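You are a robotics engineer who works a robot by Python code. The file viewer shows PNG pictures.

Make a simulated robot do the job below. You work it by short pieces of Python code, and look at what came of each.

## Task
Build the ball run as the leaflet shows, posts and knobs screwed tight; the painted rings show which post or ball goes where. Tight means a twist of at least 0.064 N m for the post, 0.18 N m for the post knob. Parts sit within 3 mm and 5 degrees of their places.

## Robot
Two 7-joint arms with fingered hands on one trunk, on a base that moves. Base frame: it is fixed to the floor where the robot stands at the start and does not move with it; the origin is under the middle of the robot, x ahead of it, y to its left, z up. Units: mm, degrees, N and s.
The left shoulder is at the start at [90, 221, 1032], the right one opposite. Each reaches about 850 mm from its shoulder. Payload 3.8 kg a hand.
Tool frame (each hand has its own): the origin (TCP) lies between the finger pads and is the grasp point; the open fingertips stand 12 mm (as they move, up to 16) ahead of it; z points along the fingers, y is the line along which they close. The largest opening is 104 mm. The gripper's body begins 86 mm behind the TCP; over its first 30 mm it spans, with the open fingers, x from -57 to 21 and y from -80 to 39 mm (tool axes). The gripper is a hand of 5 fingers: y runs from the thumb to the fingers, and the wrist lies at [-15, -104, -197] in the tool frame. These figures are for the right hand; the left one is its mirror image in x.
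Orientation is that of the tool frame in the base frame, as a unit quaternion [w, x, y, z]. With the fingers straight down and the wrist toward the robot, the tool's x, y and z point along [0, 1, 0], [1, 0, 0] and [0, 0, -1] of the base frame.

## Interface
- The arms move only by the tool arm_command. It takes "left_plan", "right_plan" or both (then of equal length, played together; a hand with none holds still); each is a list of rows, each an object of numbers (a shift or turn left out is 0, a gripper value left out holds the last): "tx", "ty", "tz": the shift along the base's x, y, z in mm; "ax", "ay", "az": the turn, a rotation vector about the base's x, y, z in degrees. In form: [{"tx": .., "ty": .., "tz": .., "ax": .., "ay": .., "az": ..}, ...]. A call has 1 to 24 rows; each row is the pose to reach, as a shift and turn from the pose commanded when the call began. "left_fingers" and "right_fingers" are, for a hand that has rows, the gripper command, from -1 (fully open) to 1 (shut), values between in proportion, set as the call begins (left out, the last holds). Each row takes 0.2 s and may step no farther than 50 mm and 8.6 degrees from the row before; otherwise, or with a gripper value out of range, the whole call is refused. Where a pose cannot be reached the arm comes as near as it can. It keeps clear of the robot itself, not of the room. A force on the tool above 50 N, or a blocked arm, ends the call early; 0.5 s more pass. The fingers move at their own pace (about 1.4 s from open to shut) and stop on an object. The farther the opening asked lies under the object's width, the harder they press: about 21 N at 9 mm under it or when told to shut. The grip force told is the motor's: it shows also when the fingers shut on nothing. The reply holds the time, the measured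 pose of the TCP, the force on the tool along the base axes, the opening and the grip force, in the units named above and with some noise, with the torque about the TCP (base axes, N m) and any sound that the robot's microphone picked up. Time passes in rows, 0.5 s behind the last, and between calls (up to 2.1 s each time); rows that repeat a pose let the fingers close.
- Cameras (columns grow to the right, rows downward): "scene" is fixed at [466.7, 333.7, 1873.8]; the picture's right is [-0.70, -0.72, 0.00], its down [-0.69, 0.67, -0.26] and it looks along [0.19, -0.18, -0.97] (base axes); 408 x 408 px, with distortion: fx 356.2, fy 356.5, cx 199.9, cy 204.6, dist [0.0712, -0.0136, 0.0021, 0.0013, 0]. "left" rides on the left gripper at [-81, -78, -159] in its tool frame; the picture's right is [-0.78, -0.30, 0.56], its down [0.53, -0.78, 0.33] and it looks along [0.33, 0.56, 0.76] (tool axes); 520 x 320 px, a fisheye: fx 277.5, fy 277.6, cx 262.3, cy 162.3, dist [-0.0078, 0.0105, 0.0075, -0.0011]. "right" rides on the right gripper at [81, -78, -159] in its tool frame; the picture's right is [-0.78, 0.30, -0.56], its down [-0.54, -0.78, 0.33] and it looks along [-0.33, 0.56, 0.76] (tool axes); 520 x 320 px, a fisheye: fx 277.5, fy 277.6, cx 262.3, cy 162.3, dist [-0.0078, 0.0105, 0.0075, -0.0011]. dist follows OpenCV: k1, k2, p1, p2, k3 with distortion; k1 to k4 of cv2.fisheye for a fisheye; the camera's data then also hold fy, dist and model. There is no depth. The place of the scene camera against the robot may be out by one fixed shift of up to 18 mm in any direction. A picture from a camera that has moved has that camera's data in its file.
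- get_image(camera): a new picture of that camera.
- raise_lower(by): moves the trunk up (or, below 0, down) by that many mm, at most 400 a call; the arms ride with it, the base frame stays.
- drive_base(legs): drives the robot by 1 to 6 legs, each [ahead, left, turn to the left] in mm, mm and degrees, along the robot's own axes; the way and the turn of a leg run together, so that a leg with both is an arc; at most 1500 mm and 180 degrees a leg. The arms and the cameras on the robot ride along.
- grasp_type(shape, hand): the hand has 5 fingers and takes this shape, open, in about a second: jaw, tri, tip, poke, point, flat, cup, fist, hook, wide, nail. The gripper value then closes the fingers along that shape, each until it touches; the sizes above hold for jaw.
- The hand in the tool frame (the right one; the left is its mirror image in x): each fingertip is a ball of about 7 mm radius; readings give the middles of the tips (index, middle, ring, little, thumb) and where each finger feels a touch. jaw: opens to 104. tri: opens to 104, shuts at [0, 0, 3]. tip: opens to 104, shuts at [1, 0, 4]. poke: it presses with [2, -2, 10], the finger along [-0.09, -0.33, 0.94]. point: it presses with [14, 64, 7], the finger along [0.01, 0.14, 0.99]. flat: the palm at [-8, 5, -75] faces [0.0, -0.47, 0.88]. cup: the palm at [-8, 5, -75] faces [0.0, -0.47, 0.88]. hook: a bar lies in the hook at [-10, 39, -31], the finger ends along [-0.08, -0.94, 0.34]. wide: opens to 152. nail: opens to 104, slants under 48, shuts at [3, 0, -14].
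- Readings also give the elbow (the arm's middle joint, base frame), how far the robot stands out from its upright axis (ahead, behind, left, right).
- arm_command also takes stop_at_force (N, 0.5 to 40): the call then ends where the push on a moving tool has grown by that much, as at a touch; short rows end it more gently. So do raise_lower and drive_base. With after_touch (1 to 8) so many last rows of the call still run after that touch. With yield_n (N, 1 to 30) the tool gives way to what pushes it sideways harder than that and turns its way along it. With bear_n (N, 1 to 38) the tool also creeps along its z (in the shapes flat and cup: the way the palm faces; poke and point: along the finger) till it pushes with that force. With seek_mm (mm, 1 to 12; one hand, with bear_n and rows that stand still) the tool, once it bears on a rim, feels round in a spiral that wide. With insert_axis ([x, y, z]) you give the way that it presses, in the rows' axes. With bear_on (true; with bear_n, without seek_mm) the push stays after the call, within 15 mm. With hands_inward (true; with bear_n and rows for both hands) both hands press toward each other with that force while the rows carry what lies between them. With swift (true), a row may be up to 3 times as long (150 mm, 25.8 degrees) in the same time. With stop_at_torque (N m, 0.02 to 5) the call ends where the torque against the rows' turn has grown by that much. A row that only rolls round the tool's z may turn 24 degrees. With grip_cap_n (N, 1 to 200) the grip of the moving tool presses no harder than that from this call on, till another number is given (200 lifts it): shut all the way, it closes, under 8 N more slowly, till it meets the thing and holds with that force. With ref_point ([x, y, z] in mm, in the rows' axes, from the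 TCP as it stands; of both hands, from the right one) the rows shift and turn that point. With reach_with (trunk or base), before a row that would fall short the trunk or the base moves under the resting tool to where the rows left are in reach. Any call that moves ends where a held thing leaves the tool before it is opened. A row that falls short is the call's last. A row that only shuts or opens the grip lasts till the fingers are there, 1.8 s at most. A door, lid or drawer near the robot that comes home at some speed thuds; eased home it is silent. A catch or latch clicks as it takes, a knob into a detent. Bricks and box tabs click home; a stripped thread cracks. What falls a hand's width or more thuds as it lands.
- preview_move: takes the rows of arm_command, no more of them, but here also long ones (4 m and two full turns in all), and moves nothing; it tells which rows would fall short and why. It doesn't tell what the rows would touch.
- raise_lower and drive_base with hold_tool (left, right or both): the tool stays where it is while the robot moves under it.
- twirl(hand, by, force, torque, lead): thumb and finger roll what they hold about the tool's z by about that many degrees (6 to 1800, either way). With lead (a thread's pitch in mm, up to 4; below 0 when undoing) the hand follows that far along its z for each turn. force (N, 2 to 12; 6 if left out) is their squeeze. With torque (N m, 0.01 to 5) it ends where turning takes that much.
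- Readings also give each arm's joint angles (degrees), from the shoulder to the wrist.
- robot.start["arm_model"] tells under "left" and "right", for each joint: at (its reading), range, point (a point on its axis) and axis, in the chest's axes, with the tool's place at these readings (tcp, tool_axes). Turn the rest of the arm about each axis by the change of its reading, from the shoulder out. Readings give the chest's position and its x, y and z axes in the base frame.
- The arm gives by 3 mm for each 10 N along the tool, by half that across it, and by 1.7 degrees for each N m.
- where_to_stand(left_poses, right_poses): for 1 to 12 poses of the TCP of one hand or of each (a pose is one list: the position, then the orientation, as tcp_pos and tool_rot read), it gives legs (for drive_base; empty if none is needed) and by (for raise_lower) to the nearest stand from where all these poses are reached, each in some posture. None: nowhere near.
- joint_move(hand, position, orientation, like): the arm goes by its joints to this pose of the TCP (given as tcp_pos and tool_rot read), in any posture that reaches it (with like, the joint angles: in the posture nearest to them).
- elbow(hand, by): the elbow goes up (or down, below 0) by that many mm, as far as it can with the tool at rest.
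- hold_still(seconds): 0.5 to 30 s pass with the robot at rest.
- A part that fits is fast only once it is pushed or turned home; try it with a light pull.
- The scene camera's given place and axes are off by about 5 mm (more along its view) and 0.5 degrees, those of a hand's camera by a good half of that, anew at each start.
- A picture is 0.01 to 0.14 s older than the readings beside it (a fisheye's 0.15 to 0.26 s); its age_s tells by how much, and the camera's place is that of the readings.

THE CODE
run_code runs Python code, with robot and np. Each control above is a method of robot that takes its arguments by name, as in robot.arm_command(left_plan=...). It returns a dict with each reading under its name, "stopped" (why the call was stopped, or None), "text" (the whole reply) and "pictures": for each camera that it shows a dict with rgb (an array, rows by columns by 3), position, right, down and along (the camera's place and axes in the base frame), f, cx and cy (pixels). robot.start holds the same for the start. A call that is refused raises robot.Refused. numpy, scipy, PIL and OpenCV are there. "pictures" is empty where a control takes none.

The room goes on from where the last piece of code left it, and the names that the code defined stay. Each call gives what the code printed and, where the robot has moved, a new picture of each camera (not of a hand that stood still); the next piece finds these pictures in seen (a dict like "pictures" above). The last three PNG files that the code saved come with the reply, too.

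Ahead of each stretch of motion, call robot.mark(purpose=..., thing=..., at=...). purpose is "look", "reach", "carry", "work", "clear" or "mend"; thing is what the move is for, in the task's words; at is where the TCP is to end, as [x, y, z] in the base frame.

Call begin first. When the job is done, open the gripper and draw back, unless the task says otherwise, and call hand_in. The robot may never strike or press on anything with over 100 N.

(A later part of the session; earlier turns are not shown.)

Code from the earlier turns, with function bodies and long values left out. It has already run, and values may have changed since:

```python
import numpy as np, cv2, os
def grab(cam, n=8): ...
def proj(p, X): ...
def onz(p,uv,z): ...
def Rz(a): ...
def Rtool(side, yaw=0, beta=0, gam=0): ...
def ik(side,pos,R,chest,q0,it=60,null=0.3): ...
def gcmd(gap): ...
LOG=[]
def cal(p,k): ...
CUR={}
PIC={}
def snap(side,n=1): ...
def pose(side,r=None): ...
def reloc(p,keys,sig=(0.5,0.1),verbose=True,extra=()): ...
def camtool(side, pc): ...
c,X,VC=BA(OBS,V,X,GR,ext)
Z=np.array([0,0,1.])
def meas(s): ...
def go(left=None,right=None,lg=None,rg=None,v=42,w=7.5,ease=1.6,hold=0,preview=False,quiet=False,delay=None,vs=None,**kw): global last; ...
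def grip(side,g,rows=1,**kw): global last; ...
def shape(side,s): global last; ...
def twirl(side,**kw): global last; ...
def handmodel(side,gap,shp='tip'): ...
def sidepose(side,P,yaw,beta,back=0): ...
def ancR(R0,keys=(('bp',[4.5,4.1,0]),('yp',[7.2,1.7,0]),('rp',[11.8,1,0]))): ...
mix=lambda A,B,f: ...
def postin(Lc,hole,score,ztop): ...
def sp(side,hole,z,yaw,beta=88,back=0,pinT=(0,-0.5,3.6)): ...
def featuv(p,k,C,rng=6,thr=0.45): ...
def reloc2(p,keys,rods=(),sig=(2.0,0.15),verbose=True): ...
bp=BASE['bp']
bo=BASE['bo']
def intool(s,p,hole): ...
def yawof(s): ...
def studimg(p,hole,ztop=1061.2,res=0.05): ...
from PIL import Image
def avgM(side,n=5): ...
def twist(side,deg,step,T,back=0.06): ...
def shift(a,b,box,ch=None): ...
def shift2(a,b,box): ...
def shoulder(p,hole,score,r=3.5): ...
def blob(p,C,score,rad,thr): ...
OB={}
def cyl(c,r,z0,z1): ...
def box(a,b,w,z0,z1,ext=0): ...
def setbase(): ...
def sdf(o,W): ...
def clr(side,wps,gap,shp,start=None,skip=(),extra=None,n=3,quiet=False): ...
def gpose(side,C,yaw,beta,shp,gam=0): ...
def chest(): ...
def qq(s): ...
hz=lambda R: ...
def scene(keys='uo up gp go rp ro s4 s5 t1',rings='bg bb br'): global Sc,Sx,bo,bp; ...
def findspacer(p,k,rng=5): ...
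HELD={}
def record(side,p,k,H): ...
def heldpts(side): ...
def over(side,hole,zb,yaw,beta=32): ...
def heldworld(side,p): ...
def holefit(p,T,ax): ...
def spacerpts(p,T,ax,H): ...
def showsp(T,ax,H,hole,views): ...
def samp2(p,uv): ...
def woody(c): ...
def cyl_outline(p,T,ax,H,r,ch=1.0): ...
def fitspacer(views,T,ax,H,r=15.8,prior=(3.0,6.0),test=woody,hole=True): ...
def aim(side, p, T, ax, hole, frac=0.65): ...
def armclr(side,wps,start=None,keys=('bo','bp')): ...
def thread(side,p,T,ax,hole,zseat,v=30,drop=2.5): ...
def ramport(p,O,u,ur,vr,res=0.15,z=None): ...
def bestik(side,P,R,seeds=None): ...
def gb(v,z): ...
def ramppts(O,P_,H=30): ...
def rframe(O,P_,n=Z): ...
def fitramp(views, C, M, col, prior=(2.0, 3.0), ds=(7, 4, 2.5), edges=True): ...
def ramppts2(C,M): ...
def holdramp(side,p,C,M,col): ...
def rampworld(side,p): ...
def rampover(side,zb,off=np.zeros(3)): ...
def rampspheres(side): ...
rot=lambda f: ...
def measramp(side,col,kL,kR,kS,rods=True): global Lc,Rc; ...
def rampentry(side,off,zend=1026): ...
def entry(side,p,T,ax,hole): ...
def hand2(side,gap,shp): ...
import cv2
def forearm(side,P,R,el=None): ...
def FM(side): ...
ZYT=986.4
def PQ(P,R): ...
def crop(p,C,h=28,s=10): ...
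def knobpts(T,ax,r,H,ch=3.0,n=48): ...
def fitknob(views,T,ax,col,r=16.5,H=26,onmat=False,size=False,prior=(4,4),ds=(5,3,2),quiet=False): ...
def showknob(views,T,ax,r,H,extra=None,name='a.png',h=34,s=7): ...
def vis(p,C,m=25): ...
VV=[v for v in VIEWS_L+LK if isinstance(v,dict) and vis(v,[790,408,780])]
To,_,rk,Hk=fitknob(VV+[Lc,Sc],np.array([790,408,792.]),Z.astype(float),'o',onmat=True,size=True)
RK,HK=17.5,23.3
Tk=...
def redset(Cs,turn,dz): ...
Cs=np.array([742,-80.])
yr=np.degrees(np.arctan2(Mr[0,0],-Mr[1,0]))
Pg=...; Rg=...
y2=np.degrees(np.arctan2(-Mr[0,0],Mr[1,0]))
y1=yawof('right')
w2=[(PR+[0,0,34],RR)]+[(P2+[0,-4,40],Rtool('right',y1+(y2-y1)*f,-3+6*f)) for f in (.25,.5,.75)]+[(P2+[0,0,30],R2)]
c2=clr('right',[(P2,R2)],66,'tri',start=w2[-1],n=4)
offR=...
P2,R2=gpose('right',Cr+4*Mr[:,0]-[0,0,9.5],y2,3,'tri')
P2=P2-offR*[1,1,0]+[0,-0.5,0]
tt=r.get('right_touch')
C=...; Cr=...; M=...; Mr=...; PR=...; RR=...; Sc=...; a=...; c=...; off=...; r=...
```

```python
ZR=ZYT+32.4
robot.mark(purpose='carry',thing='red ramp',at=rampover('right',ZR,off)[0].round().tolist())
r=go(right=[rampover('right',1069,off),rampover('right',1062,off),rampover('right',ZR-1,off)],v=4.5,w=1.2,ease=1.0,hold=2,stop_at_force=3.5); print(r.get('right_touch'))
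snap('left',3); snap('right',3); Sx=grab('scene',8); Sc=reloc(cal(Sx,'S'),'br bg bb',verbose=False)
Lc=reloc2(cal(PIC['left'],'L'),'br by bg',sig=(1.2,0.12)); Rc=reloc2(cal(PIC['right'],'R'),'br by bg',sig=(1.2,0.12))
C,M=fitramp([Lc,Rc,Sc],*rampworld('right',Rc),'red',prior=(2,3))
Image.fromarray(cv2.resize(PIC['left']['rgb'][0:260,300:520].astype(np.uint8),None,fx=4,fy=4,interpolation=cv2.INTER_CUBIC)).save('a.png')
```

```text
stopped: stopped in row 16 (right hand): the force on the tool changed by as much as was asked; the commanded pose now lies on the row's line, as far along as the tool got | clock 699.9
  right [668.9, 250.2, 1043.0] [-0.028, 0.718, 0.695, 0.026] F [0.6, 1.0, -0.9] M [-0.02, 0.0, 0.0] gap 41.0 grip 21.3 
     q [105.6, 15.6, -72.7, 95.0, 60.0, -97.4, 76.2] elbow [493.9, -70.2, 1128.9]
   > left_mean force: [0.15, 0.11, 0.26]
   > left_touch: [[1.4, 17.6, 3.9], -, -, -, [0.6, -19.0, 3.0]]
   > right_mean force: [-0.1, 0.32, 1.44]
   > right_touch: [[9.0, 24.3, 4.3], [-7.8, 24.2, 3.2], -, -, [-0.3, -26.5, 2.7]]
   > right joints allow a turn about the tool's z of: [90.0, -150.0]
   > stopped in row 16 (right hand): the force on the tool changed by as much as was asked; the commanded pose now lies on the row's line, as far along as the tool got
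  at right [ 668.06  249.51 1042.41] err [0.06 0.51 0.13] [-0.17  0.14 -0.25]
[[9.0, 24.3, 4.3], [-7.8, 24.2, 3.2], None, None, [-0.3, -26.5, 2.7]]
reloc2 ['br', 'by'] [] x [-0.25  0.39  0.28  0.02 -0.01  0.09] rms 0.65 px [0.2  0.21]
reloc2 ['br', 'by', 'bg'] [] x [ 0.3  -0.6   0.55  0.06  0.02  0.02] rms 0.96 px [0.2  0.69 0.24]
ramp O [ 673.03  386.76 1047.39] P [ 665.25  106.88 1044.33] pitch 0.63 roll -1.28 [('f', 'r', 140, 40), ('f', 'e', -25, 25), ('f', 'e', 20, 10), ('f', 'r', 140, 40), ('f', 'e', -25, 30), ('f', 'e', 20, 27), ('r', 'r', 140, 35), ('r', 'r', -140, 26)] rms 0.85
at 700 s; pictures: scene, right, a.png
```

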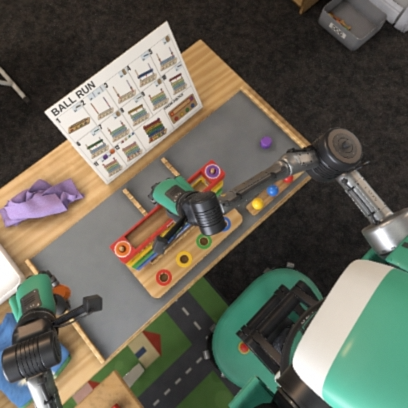

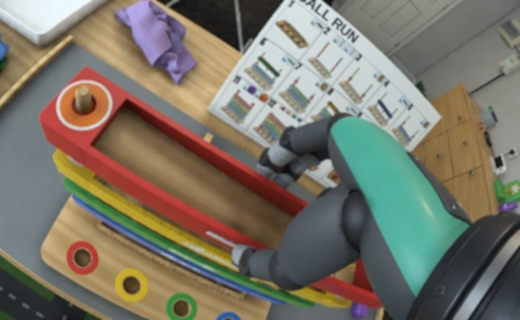

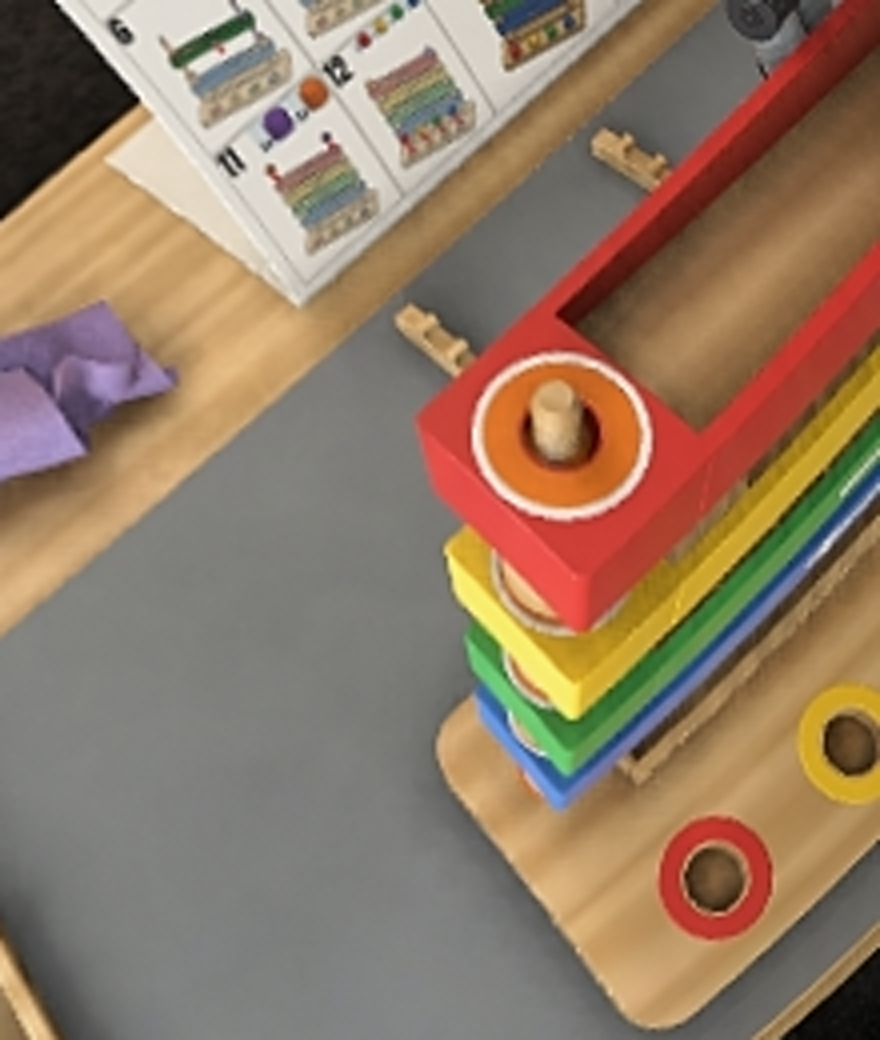

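```python
ZT=1047.8
OB['red']=box(bo,bp,50,ZT-30,ZT,ext=20); X['Lo']=np.r_[bo[:2],ZT]; X['Lp']=np.r_[bp[:2],ZT]
CUR['right']=meas('right'); PR,RR=pose('right')
Pk,Rk=gpose('right',X['kp']-[0,0,11],10,0,'tip')
wR=[(PR+[0,0,45],RR),(np.array([672,110,1112.]),mix(RR,Rk,.3)),(np.array([676,-20,1085.]),mix(RR,Rk,.6)),(np.array([680,-140,930.]),Rk),(Pk+[0,0,40],Rk)]
c1=clr('right',wR,66,'tri',n=5); a1=armclr('right',wR); clr('right',[],104,'tip',start=wR[-1],n=3); c2=clr('right',[(Pk,Rk)],52,'tip',start=wR[-1],skip=('kp',),n=4)
if all(d>12 or k=='red' for d,k,_,_ in c1) and a1>10:
    robot.mark(purpose='clear',thing='red ramp',at=wR[0][0].round().tolist())
    grip('right',gcmd(66),rows=1,grip_cap_n=6)
    robot.mark(purpose='reach',thing='purple knob',at=Pk.round().tolist())
    r=go(right=wR)
    shape('right','tip')
    snap('right',3); Rc=cal(PIC['right'],'R')
    Tq,_,_,_=fitknob([Rc],X['kp'],Z.astype(float),'p',r=RK,H=HK,onmat=True); showknob([Rc],Tq,Z,RK,HK,h=45,s=8)
    snap('left',3); Sx=grab('scene',8); Sc=reloc(cal(Sx,'S'),'br bg bb',verbose=False); Lc=reloc2(cal(PIC['left'],'L'),'br by bg',sig=(1.2,0.12))
    C,M=fitramp([Lc,Sc],*rframe(X['Lo'],X['Lp']),'red',prior=(2,1))
    Image.fromarray(cv2.resize(Sx['rgb'][120:320,90:290].astype(np.uint8),None,fx=5,fy=5,interpolation=cv2.INTER_CUBIC)).save('c.png')
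```

```text
right red 7 @0.00 [8, 40, 4] | kp 29 @1.00 [0, -40, 3] | mat 45 @1.00 [8, 40, 4] | bp 45 @0.32 [0, -40, 3] | yellow 46 @0.00 [-9, 40, 4]
right forearm 143 red 0.0 joint margin 18 ik err 0.0
right kp 42 @0.00 [0, -59, 3] | mat 45 @0.00 [0, 59, 4] | ball_g 51 @0.00 [0, -66, -11]
right mat 5 @1.00 [0, 33, 4] | rimR 49 @1.00 [-45, 26, -45] | ball_g 67 @1.00 [3, -44, -40] | rack 69 @1.00 [2, -42, -25]
stopped: None | clock 701.4
  right [668.9, 250.1, 1043.0] [-0.028, 0.717, 0.696, 0.026] F [-0.5, 0.3, -0.5] M [0.04, 0.02, -0.02] gap 66.9 grip 0.0 
     q [105.6, 15.6, -72.7, 95.1, 60.0, -97.3, 76.2] elbow [491.8, -73.1, 1130.3]
   > left_mean force: [0.24, -0.02, -0.07]
   > left_touch: [[1.3, 17.0, 3.3], -, -, -, [1.4, -18.8, 2.7]]
   > right_mean force: [0.01, 0.06, 0.3]
   > right joints allow a turn about the tool's z of: [90.0, -150.0]
   tips [[9.0, 40.1, 4.2], [-7.7, 39.9, 3.9], [-24.6, -7.2, -56.0], [-36.0, -7.9, -63.3], [-0.2, -40.9, 2.7]]
stopped: None | clock 706.0
  right [683.5, -166.5, 821.6] [0.001, 0.644, 0.765, 0.002] F [0.1, -0.3, -0.4] M [0.0, -0.02, 0.0] gap 67.0 grip 0.0 
     q [66.6, 78.9, -65.5, 104.7, 68.6, -47.4, 20.9] elbow [279.0, -298.8, 1067.4]
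   > left_touch: [[1.3, 16.7, 3.3], -, -, -, [0.7, -19.0, 3.2]]
   > right joints allow a turn about the tool's z of: [160.0, -170.0]
  at right [ 682.98 -165.52  821.29] err [ 0.67 -0.11  0.09] [ 0.05 -0.13 -0.1 ]
shape right tip None [[-0.7, 55.8, 3.5], [-8.5, -4.2, -42.2], [-24.6, -7.2, -56.0], [-35.7, -7.8, -62.4], [0.0, -58.9, 2.4]]
knob top [ 680.39 -167.17  788.8 ] tilt [0. 0.] bottom [ 680.39 -167.17  765.5 ] r 17.5 H 23.3 [60] rms 0.71
reloc2 ['br', 'by'] [] x [-0.26  0.44  0.18  0.02  0.    0.09] rms 0.72 px [0.22 0.22]
ramp O [ 672.87  386.88 1047.3 ] P [ 665.    107.   1049.67] pitch -0.48 roll -0.22 [('f', 'r', 140, 40), ('f', 'e', -25, 25), ('f', 'e', 20, 10), ('r', 'r', 140, 30), ('r', 'r', -140, 40)] rms 0.77
at 707 s; pictures: scene, right, a.png, c.png
```

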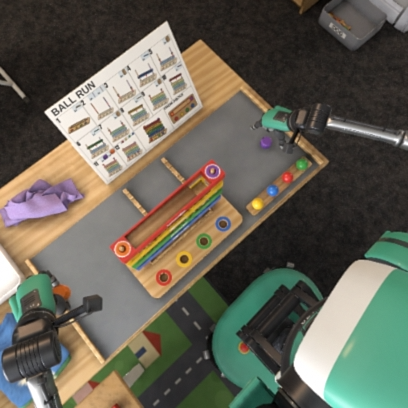

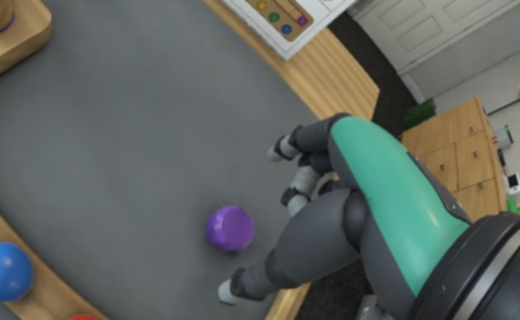

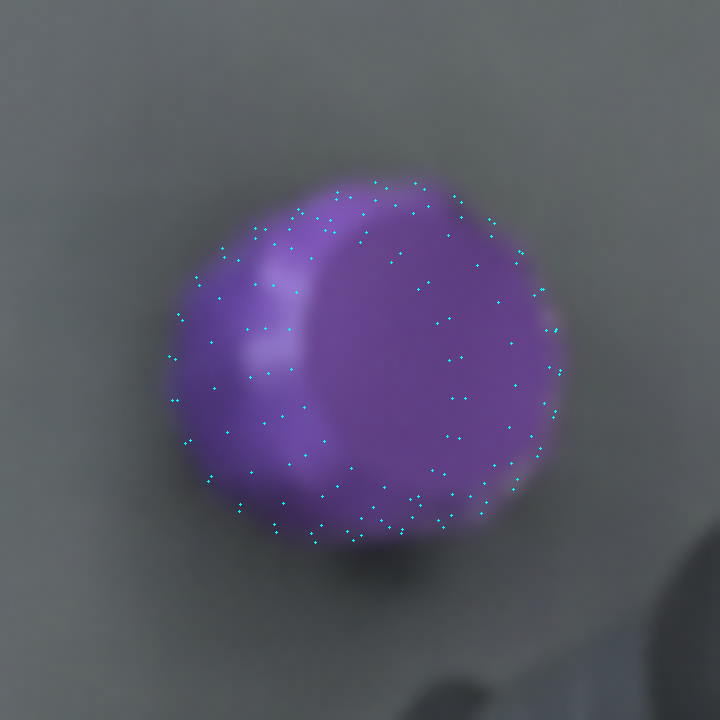

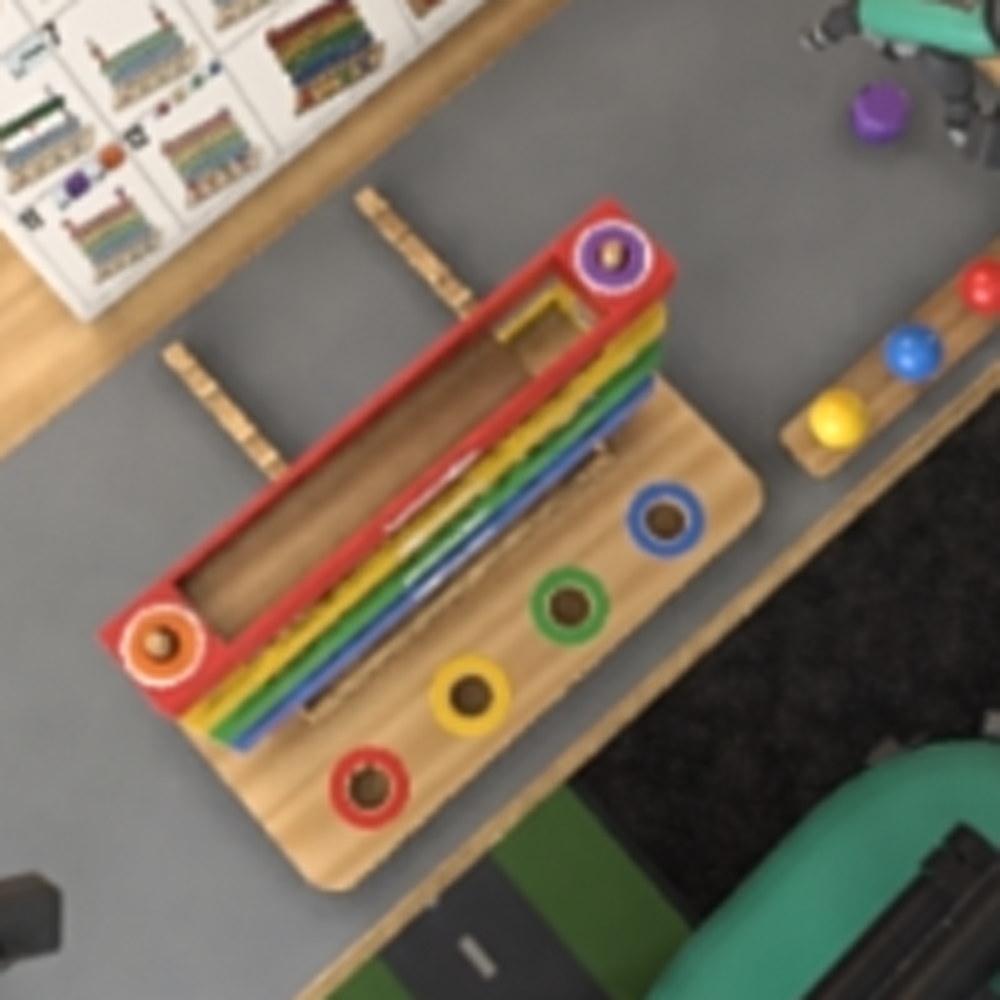

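```python
X['Lo']=np.array([672.87,386.88,1047.4]); X['Lp']=onz(Sc,proj(Sc,(C-140*M[:,0])[None])[0],1047.8); print(X['Lp'])
offR=camtool('right',Rc)[0]-pose('right')[0]; print(offR)
X['kp']=Tq.copy(); Pk,Rk=gpose('right',Tq-[0,0,11],10,0,'tip'); Pk=Pk-offR*[1,1,0]
r=go(right=[(Pk,Rk)],rg=gcmd(48),v=10,hold=1,quiet=True)
r=grip('right',1.0,rows=1)
snap('right',3); Rc=cal(PIC['right'],'R')
Tq2,aq,_,_=fitknob([Rc],Tq,Z.astype(float),'p',r=RK,H=HK,onmat=True)
t,R=camtool('right',Rc); HELD['right']=dict(k='kp',top=R.T@(Tq2-t),ax=R.T@Z,H=HK); print(HELD['right']); OB.pop('kp',None)
def studim(p,S,h=22,s=16):
    im,o=crop(p,S-[0,0,6],h,s); a=np.arange(24)*2*np.pi/24
    P=np.vstack([S+4.0*np.c_[np.cos(a),np.sin(a),0*a],S[None],np.r_[S[:2],1047.6]+7.75*np.c_[np.cos(a),np.sin(a),0*a]])
    for u in (proj(p,P)-o+0.5)*s: cv2.circle(im,(int(u[0]),int(u[1])),1,(0,255,255),-1)
    return im
So=np.array([673.3,387.2,1061.2]); Sp=np.array([664.6,107.3,1061.2])
Image.fromarray(np.hstack([studim(Lc,So,16,15),studim(Sc,So,12,20),studim(Sc,Sp,12,20)])).save('a.png')
```

```text
[ 665.46  106.47 1047.8 ]
[ 0.33  0.53 -0.22]
stopped: None | clock 710.3
  right [681.3, -167.6, 781.7] [0.001, 0.644, 0.765, 0.002] F [-0.1, 0.9, -0.4] M [0.03, -0.02, 0.0] gap 30.0 grip 6.0 
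     q [68.7, 78.4, -73.5, 102.9, 66.1, -41.5, 22.6] elbow [284.0, -299.4, 1062.2]
   > left_mean force: [0.15, 0.23, -0.3]
   > left_touch: [[0.6, 17.0, 4.1], -, -, -, [0.3, -18.5, 2.8]]
   > right_mean force: [-0.2, 0.1, 0.29]
   > right_touch: [[1.6, 16.1, 3.6], -, -, -, [0.0, -18.3, 2.5]]
   > right joints allow a turn about the tool's z of: [160.0, -160.0]
   tips [[0.3, 20.9, 3.8], [-8.8, -3.8, -50.8], [-25.4, -7.1, -58.9], [-35.5, -8.4, -65.2], [0.2, -24.2, 3.0]]
knob top [ 681.44 -168.31  788.8 ] tilt [0. 0.] bottom [ 681.44 -168.31  765.5 ] r 17.5 H 23.3 [53] rms 0.86
{'k': 'kp', 'top': array([-0.35,  0.02, -5.95]), 'ax': array([ 0.,  0., -1.]), 'H': 23.3}
at 710 s; pictures: scene, right, a.png
```

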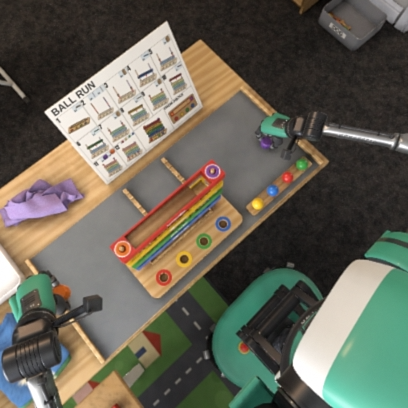

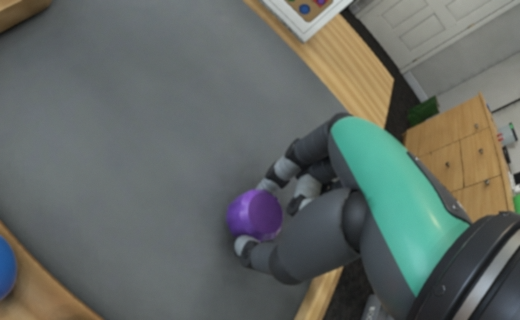

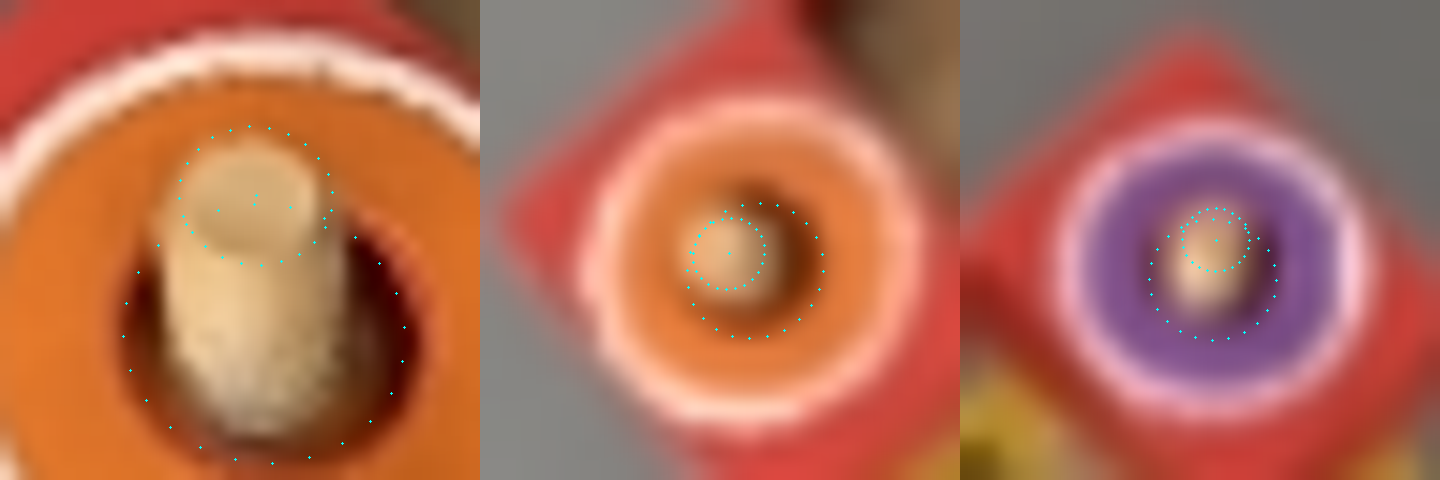

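```python
So=np.array([673.55,387.3,1061.2]); Sp=np.array([664.8,107.6,1061.2]); ch=chest()
for side,S in (('left',So),('right',Sp)):
    for seq in (np.arange(0,121,20),np.arange(0,-161,-20)):
        q=qq(side) if side=='left' else np.array([100,45,-60,105,80,-85,60.]); o=[]
        for y in seq:
            q,e,m,el=ik(side,np.r_[S[:2],1072],Rtool(side,y,0),ch,q,it=40); o.append(f'{y}:{m:.0f}/{e:.0f}')
        print(side,' '.join(o))
snap('left',3); Lc=cal(PIC['left'],'L'); Tq,aq,_,_=fitknob([Lc],*heldworld('left',Lc),'o',r=RK,H=HK,prior=(2,8)); t,R=camtool('left',Lc); print(R.T@(Tq-t),R.T@aq); showknob([Lc],Tq,aq,RK,HK,h=45,s=8)
```

```text
left 0:30/0 20:21/0 40:14/0 60:9/0 80:4/0 100:0/0 120:0/15
left 0:30/0 -20:36/0 -40:37/0 -60:33/0 -80:25/0 -100:15/0 -120:5/0 -140:0/30 -160:0/92
right 0:27/0 20:34/0 40:38/0 60:37/0 80:30/0 100:22/0 120:11/0
right 0:27/0 -20:20/0 -40:14/0 -60:9/0 -80:4/0 -100:0/6 -120:0/40 -140:0/95 -160:0/150
knob top [ 679.33  535.18 1100.51] tilt [-8.77 -3.48] bottom [ 682.9   536.59 1077.53] r 17.5 H 23.3 [49] rms 0.75
[ 0.32 -2.88 -7.19] [-0.08 -0.14 -0.99]
at 710 s; pictures: a.png
```

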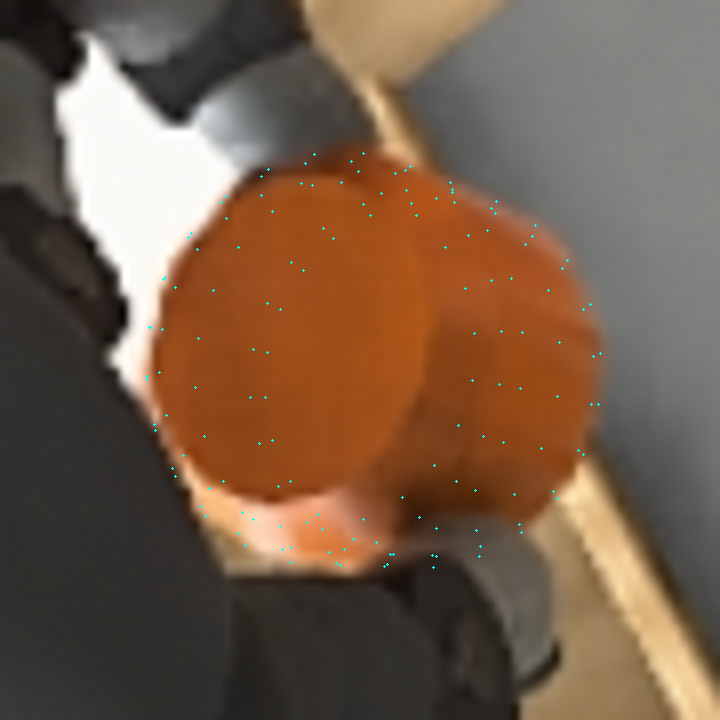

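```python
cands=[(i,r_['clock']) for i,r_ in enumerate(LOG) if r_.get('pictures') and 'left' in r_['pictures'] and 635<r_['clock']<641]; print(cands)
def asview(d):
    p=dict(d); p.setdefault('model','fisheye'); return p
pics=[cal(asview(LOG[i]['pictures']['left']),'L') for i,_ in cands]
_kp=knobpts
for chv in (2.0,3.0,4.0,5.0):
    knobpts=lambda T,ax,r,H,ch=chv,n=48:_kp(T,ax,r,H,ch,n)
    print('ch',chv)
    for p in pics[:2]: 
        Ta,_,ra,Ha=fitknob([p],Tk,Z.astype(float),'o',r=RK,H=HK,onmat=True,size=True,quiet=True); print('  size',round(ra,2),round(Ha,2),end=' '); fitknob([p],Tk,Z.astype(float),'o',r=RK,H=HK,prior=(2,8))
knobpts=_kp
ims=[crop(p,Tk-[0,0,11],42,5)[0] for p in pics]+[crop(Lc,Tq-[0,0,11],42,5)[0]]
Image.fromarray(np.hstack(ims)).save('a.png')
```

```text
[]
ch 2.0
ch 3.0
ch 4.0
ch 5.0
at 710 s; pictures: a.png
```

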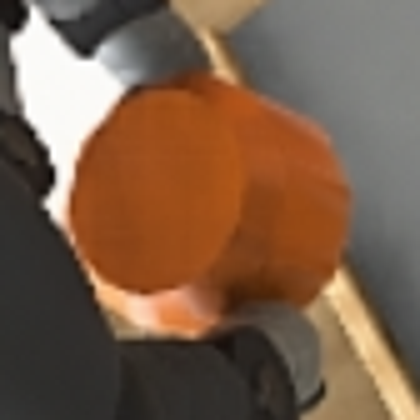

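```python
good=[VV[1],VV[2],VV[4]]
for chv in (2.0,3.0,4.0,5.0):
    knobpts=lambda T,ax,r,H,ch=chv,n=48:_kp(T,ax,r,H,ch,n)
    print('ch',chv); Ta,_,ra,Ha=fitknob(good,To,Z.astype(float),'o',r=RK,H=HK,onmat=True,size=True)
    for p in good[1:]: print('   free',end=' '); fitknob([p],Ta,Z.astype(float),'o',r=ra,H=Ha,prior=(2,8))
    print('   purple in hand',end=' '); fitknob([Rc],Tq2,Z.astype(float),'p',r=ra,H=Ha,prior=(2,8))
    print('   orange in hand',end=' '); fitknob([Lc],*heldworld('left',Lc),'o',r=ra,H=Ha,prior=(2,8))
knobpts=_kp
Image.fromarray(np.hstack([crop(Rc,Tq2-[0,0,11],42,7)[0],crop(Lc,Tq-[0,0,11],42,7)[0][:,::-1]])).save('a.png')
```

```text
ch 2.0
knob top [791.65 414.86 787.41] tilt [0. 0.] bottom [791.65 414.86 765.5 ] r 17.54 H 21.91 [60, 48, 60] rms 0.7
   free knob top [791.45 415.09 786.92] tilt [-2.98  1.41] bottom [792.59 414.56 765.05] r 17.54 H 21.91 [48] rms 0.41
   free knob top [791.51 415.4  788.32] tilt [0.07 1.36] bottom [791.48 414.88 766.41] r 17.54 H 21.91 [59] rms 0.67
   purple in hand knob top [ 678.13 -166.04  789.7 ] tilt [-9.17  6.59] bottom [ 681.63 -168.56  768.21] r 17.54 H 21.91 [52] rms 0.71
   orange in hand knob top [ 679.49  535.18 1100.13] tilt [-6.91 -3.19] bottom [ 682.13  536.4  1078.41] r 17.54 H 21.91 [49] rms 0.72
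ch 3.0
knob top [791.65 414.81 788.23] tilt [0. 0.] bottom [791.65 414.81 765.5 ] r 17.56 H 22.73 [60, 48, 60] rms 0.7
   free knob top [791.34 415.17 787.89] tilt [-3.2   1.49] bottom [792.61 414.58 765.2 ] r 17.56 H 22.73 [48] rms 0.41
   free knob top [791.23 415.47 789.27] tilt [-1.24  1.4 ] bottom [791.72 414.92 766.55] r 17.56 H 22.73 [60] rms 0.68
   purple in hand knob top [ 679.94 -167.16  789.53] tilt [-3.39  3.96] bottom [ 681.28 -168.74  766.89] r 17.56 H 22.73 [52] rms 0.66
   orange in hand knob top [ 679.65  535.35 1100.38] tilt [-7.36 -2.96] bottom [ 682.56  536.53 1077.86] r 17.56 H 22.73 [49] rms 0.75
ch 4.0
knob top [791.67 414.79 789.03] tilt [0. 0.] bottom [791.67 414.79 765.5 ] r 17.59 H 23.53 [60, 48, 60] rms 0.7
   free knob top [791.67 414.92 788.71] tilt [-1.8   0.54] bottom [792.4 414.7 765.2] r 17.59 H 23.53 [48] rms 0.46
   free knob top [791.58 415.22 789.79] tilt [0.2  0.99] bottom [791.49 414.81 766.27] r 17.59 H 23.53 [59] rms 0.67
   purple in hand knob top [ 679.18 -167.16  790.41] tilt [-6.66  3.19] bottom [ 681.91 -168.47  767.08] r 17.59 H 23.53 [52] rms 0.72
   orange in hand knob top [ 679.76  535.43 1101.49] tilt [-5.56 -2.34] bottom [ 682.04  536.39 1078.1 ] r 17.59 H 23.53 [49] rms 0.73
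ch 5.0
knob top [791.67 414.76 789.94] tilt [0. 0.] bottom [791.67 414.76 765.5 ] r 17.6 H 24.44 [60, 48, 60] rms 0.71
   free knob top [791.66 414.92 789.59] tilt [-1.75  0.55] bottom [792.41 414.68 765.16] r 17.6 H 24.44 [48] rms 0.47
   free knob top [791.59 415.2  790.7 ] tilt [0.24 0.91] bottom [791.49 414.81 766.27] r 17.6 H 24.44 [59] rms 0.66
   purple in hand knob top [ 679.87 -166.93  791.1 ] tilt [-3.84  4.49] bottom [ 681.51 -168.84  766.79] r 17.6 H 24.44 [52] rms 0.67
   orange in hand knob top [ 680.81  535.98 1101.42] tilt [-3.7  -1.51] bottom [ 682.39  536.62 1077.04] r 17.6 H 24.44 [49] rms 0.73
at 710 s; pictures: a.png
```

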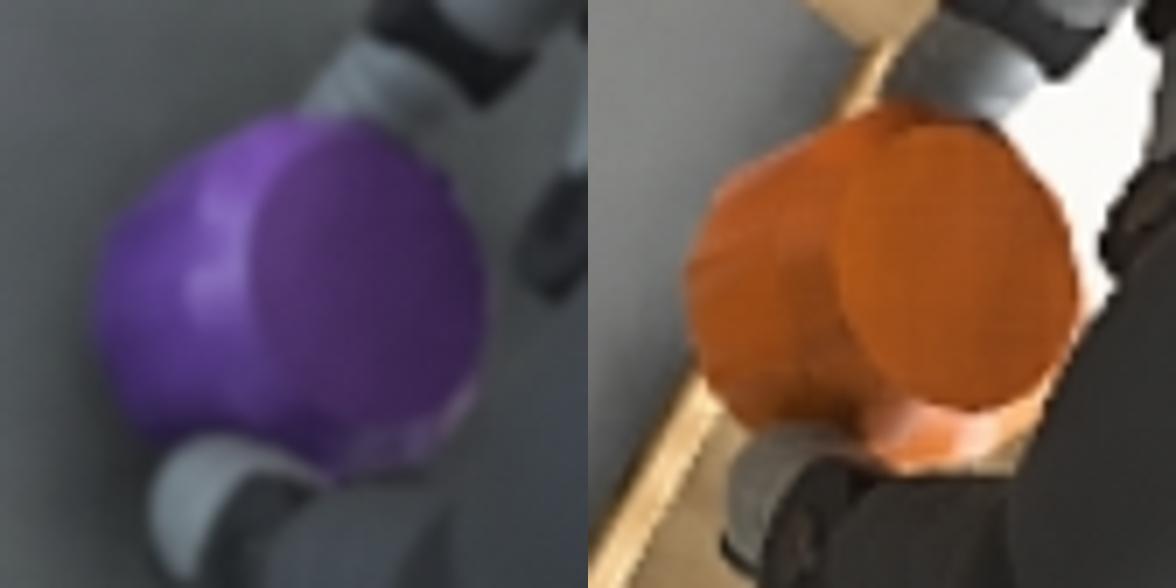

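```python
HK=23.5
HELD['left'].update(top=np.array([0.95,-1.15,-7.0]),ax=np.array([0,0,-1.]),H=HK); HELD['right'].update(top=np.array([0.2,-0.6,-6.0]),ax=np.array([0,0,-1.]),H=HK)
PL,RL=pose('left'); PR,RR=pose('right')
Po,Ro=over('left',So,1069,5,0); wL=[(Po+[2,40,12],Ro),(Po,Ro)]
Pw,Rw=over('right',Sp,1075,35,0); wR=[(PR+[0,0,50],RR),(np.array([675,-70,1030.]),mix(RR,Rw,.6)),(Pw+[2,-60,14],Rw),(Pw,Rw)]
c1=clr('left',wL,36,'tip',extra=heldpts('left'),n=3); c2=clr('right',wR,36,'tip',extra=heldpts('right'),n=4); a=armclr('right',wR)
def hh(pl,pr,g=36,shp='tip'):
    A=hand2('left',g,shp); B=hand2('right',g,shp); a=pl[0]+A[:,:3]@pl[1].T; b=pr[0]+B[:,:3]@pr[1].T
    return (np.linalg.norm(a[:,None]-b[None],axis=2)-A[:,None,3]-B[None,:,3]).min()
print('hand-hand',hh(wL[-1],wR[-1]))
if hh(wL[-1],wR[-1])>25 and all(d>10 or k in('mat','bo','bp') for d,k,_,_ in c1+c2):
    robot.mark(purpose='carry',thing='orange knob',at=Po.round().tolist())
    r=go(left=wL,right=wR,vs={'left':(20,5),'right':(40,7)},hold=2)
    snap('left',3); snap('right',3); Sx=grab('scene',8); Sc=reloc(cal(Sx,'S'),'br bg bb',verbose=False)
    Lc=reloc2(cal(PIC['left'],'L'),'br by bg bb',sig=(1.2,0.12)); Rc=reloc2(cal(PIC['right'],'R'),'br by bg bb',sig=(1.2,0.12))
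    T,ax=heldworld('left',Lc); print('left by tool',T,(T-ax*HK-So))
    Tr,axr=heldworld('right',Rc); print('right by tool',Tr,(Tr-axr*HK-Sp))
    ex=lambda S:(lambda p:np.vstack([S+3.5*np.c_[np.cos(np.arange(16)*np.pi/8),np.sin(np.arange(16)*np.pi/8),np.zeros(16)],np.r_[S[:2],1047.6]+17.3*np.c_[np.cos(np.arange(40)*np.pi/20),np.sin(np.arange(40)*np.pi/20),np.zeros(40)]]))
    showknob([Lc,Rc,Sc],T,ax,RK,HK,extra=ex(So),h=45,s=5); showknob([Rc,Lc,Sc],Tr,axr,RK,HK,extra=ex(Sp),h=45,s=5,name='b.png')
```

```text
left bo 0 @1.00 [1, -1, 7] | red 14 @1.00 [1, -1, 7] | sp2 43 @1.00 [1, -1, 7]
right mat -8 @0.00 [0, -1, 8] | bp 6 @1.00 [0, -1, 8] | red 20 @1.00 [0, -1, 8] | rimR 47 @0.00 [-45, 26, -45]
right forearm 130 ball_g 0.0 joint margin 29 ik err 0.0
hand-hand 110.67052084532219
stopped: None | clock 713.7
  left [674.3, 387.1, 1083.8] [-0.002, 0.674, 0.739, 0.002] F [0.2, 0.1, -0.2] M [-0.01, -0.06, 0.04] gap 32.3 grip 3.5 
     q [132.9, 55.0, -96.7, 108.4, 81.9, -82.9, 58.5] elbow [367.4, 644.3, 1198.2]
  right [664.6, 107.8, 1092.5] [0.002, 0.461, 0.887, -0.002] F [-0.4, -0.4, 0.1] M [0.01, -0.01, 0.02] gap 31.3 grip 6.0 
     q [104.0, 41.5, -61.1, 102.0, 82.4, -86.8, 24.4] elbow [441.2, -194.0, 1122.8]
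   > left_mean force: [-0.13, 0.05, -0.14]
   > left_touch: [[0.9, 17.2, 3.7], -, -, -, [0.7, -19.1, 2.9]]
   > right_mean force: [-0.03, -0.06, -0.23]
   > right_touch: [[1.1, 16.0, 3.8], -, -, -, [-0.3, -17.8, 2.9]]
   > left joints allow a turn about the tool's z of: [140.0, -120.0]
   > right joints allow a turn about the tool's z of: [150.0, -100.0]
  at left [ 674.8   386.95 1085.15] err [ 0.02  0.49 -0.35] [ 0.17 -0.01  0.13]
  at right [ 665.06  108.03 1092.39] err [-0.34  0.25 -0.11] [-0.14 -0.02  0.02]
reloc2 ['br', 'by', 'bg'] [] x [ 1.05 -0.38  0.28  0.01  0.04 -0.08] rms 0.81 px [0.14 0.45 0.2 ]
reloc2 ['br', 'by', 'bg', 'bb'] [] x [ 0.57  0.23  0.57  0.05  0.03 -0.1 ] rms 0.88 px [0.09 0.56 0.16 0.13]
left by tool [ 674.16  387.41 1091.72] [0.64 0.23 7.02]
right by tool [ 665.03  108.11 1098.06] [ 0.23  0.4  13.36]
at 714 s; pictures: scene, right, left, a.png, b.png
```

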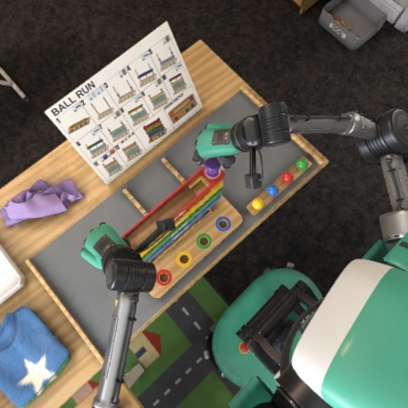

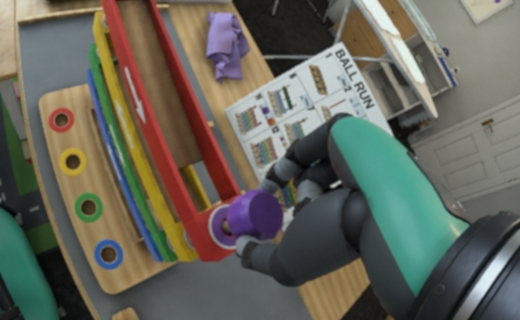

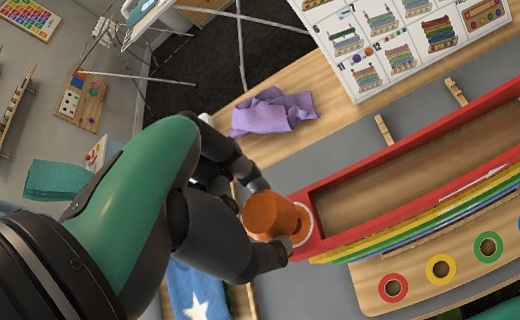

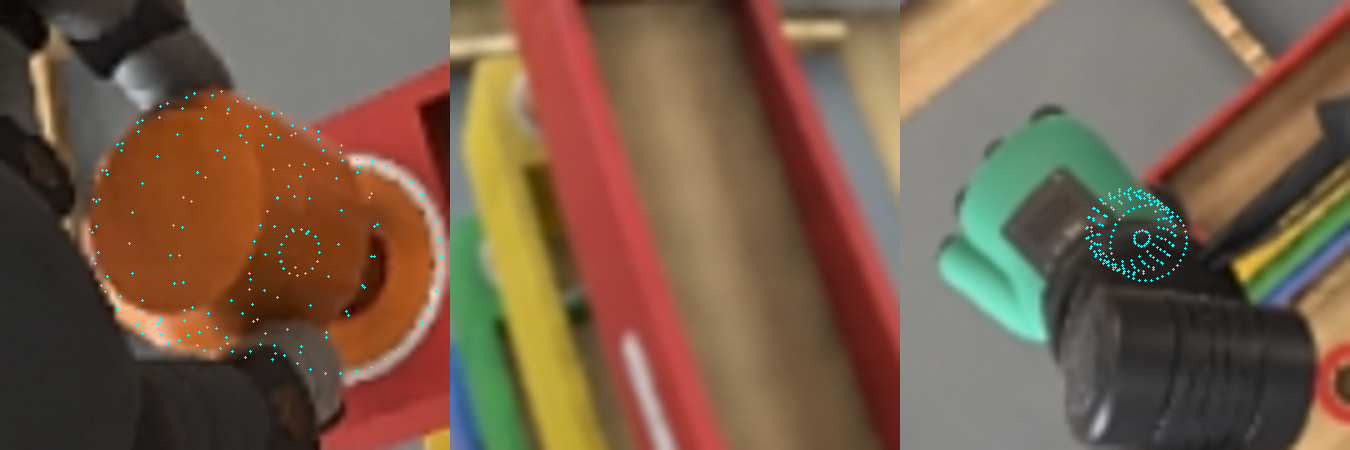

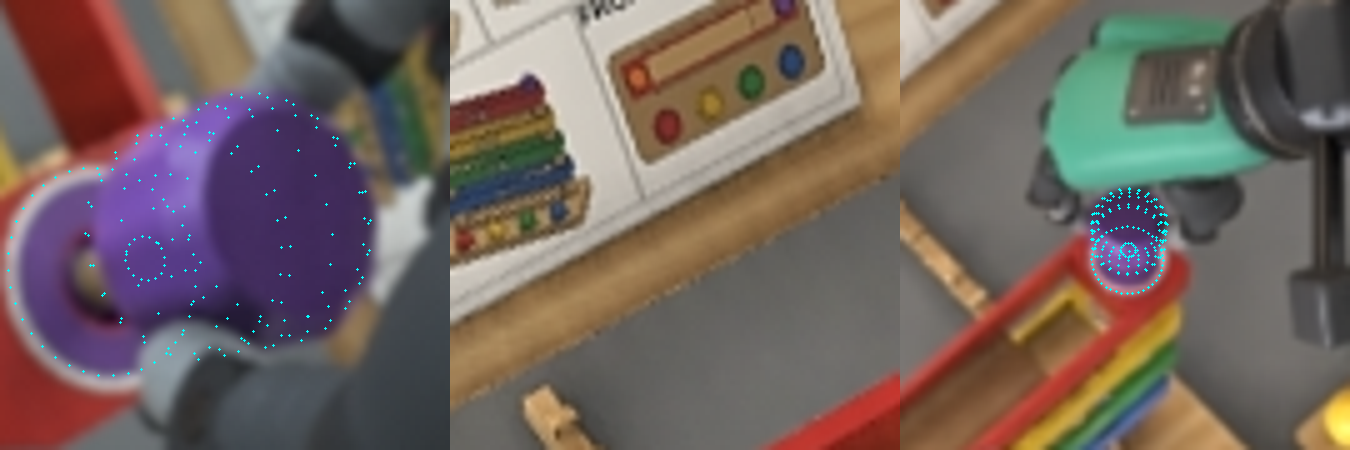

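```python
Sp=np.array([665.0,107.1,1061.2])
PL,RL=pose('left'); d=(T-ax*HK-So)
robot.mark(purpose='carry',thing='orange knob',at=(PL-[d[0],d[1],d[2]+3]).round().tolist())
r=go(left=[(PL-[d[0],d[1],3],RL),(PL-[d[0],d[1],d[2]+7],RL)],v=1.6,ease=1.0,stop_at_force=1.5,hold=1)
snap('left',3); Lc=reloc2(cal(PIC['left'],'L'),'br by bg bb',sig=(1.2,0.12)); T,ax=heldworld('left',Lc); print('by tool',T,(T-ax*HK-So),r.get('left_touch'))
T2,_,_,_=fitknob([Lc],T,ax,'o',r=RK,H=HK,prior=(2,0.5)); showknob([Lc],T,ax,RK,HK,extra=ex(So),h=45,s=8)
```

```text
stopped: None | clock 716.4
  left [673.4, 385.5, 1072.6] [-0.002, 0.674, 0.739, 0.002] F [0.2, -0.2, 0.9] M [-0.04, 0.0, 0.02] gap 32.4 grip 4.4 
     q [133.5, 55.6, -98.9, 109.8, 81.4, -81.3, 59.5] elbow [366.9, 647.1, 1194.0]
   > left_touch: [[0.7, 17.5, 3.8], -, -, -, [0.6, -19.1, 3.3]]
   > right_touch: [[0.1, 16.4, 3.6], -, -, -, [0.1, -17.6, 3.3]]
   > left joints allow a turn about the tool's z of: [140.0, -120.0]
  at left [ 673.44  386.49 1072.03] err [-0.73 -0.22  0.9 ] [ 0.07 -0.02  0.08]
reloc2 ['br', 'by', 'bg'] [] x [ 0.25 -0.99  0.6   0.06 -0.02 -0.07] rms 0.71 px [0.14 0.35 0.2 ]
by tool [ 672.15  387.08 1080.03] [-1.29 -0.1  -4.67] [[0.7, 17.5, 3.8], None, None, None, [0.6, -19.1, 3.3]]
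knob top [ 671.05  385.84 1082.49] tilt [-0.26 -0.24] bottom [ 671.16  385.94 1058.99] r 17.5 H 23.5 [34] rms 0.87
at 716 s; pictures: scene, left, a.png
```

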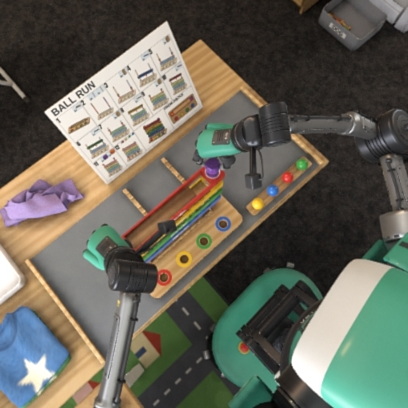

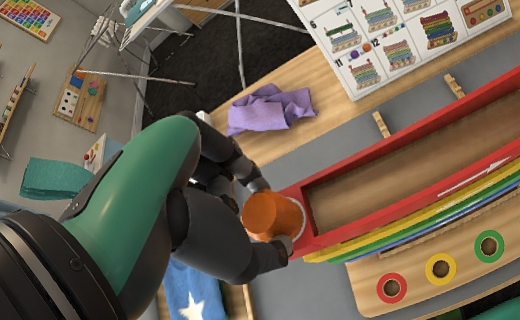

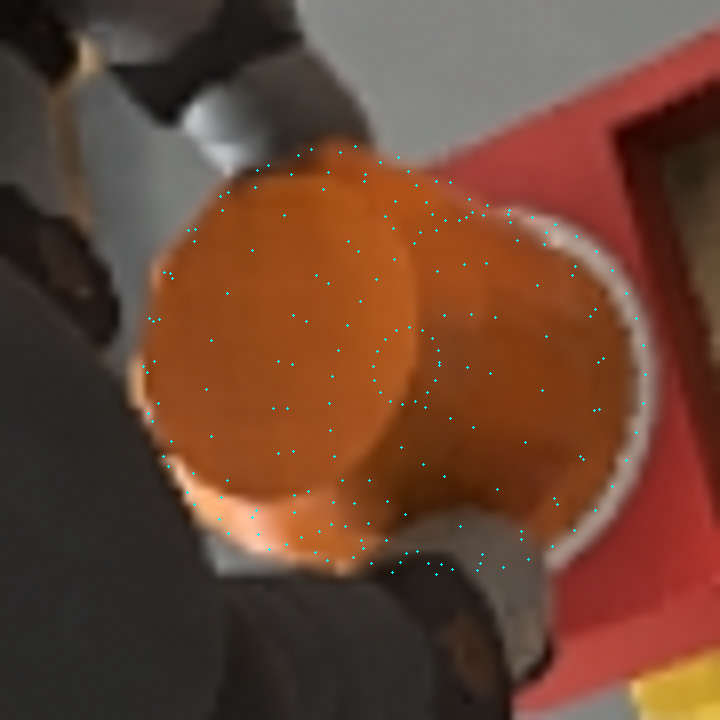

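```python
def topface(p,T,r=14.3,d=3.0):
    # circle of the flat top, at a known x,y: returns the height that fits best
    a=np.arange(72)*2*np.pi/72; D=np.c_[np.cos(a),np.sin(a),0*a]; best=[]
    for dz in np.arange(-8,8.01,0.25):
        c=T+[0,0,dz]; i=samp2(p,proj(p,c+D*(r-0.8))[:,None])[:,0]; o=samp2(p,proj(p,c+D*(r+0.8))[:,None])[:,0]
        best.append((np.nanmean(np.minimum(np.linalg.norm(i-o,axis=1),25)),dz))
    return max(best)
print(topface(Lc,np.r_[So[:2],1081.]))
robot.mark(purpose='work',thing='orange knob',at=(pose('left')[0]-[0,0,10]).round().tolist())
r=twirl('left',by=360,lead=3,force=6,torque=0.06); print(r['text'].split('\n')[0][:300])
for l in r['text'].split('\n'):
    if 'roll' in l or 'stroke' in l or 'sound' in l or 'heard' in l: print(l)
snap('left',3); Lc=reloc2(cal(PIC['left'],'L'),'br by bg bb',sig=(1.2,0.12)); print(topface(Lc,np.r_[So[:2],1080.]))
showknob([Lc],np.r_[So[:2],1078.],Z,RK,HK,extra=ex(So),h=45,s=8)
```

```text
(np.float32(22.279402), np.float64(1.0))
stopped: None | clock 740.8
  left [673.7, 386.6, 1068.6] [-0.002, 0.674, 0.739, 0.002] F [0.1, 0.4, -0.3] M [-0.01, -0.03, 0.04] gap 40.3 grip 0.1 
     q [133.1, 55.8, -99.0, 110.1, 81.0, -81.0, 59.8] elbow [366.2, 646.7, 1190.6]
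   > right_touch: [[0.7, 15.5, 4.1], -, -, -, [0.5, -18.3, 3.3]]
   > fingers rolled: 359.0
   > strokes: 12
  moved [ 0.6  -0.04 -3.25] [[0.0, 25.8, 4.3], [8.0, -2.1, -47.7], [25.2, -5.8, -55.6], [36.3, -7.8, -62.8], [-1.3, -28.5, 3.4]]
clock: 740.8
fingers rolled: 359.0
strokes: 12
reloc2 ['br', 'by', 'bg'] [] x [-0.22  0.26  0.38 -0.01 -0.03  0.  ] rms 0.76 px [0.15 0.51 0.18]
(np.float32(22.06895), np.float64(-1.75))
at 741 s; pictures: scene, left, a.png
```

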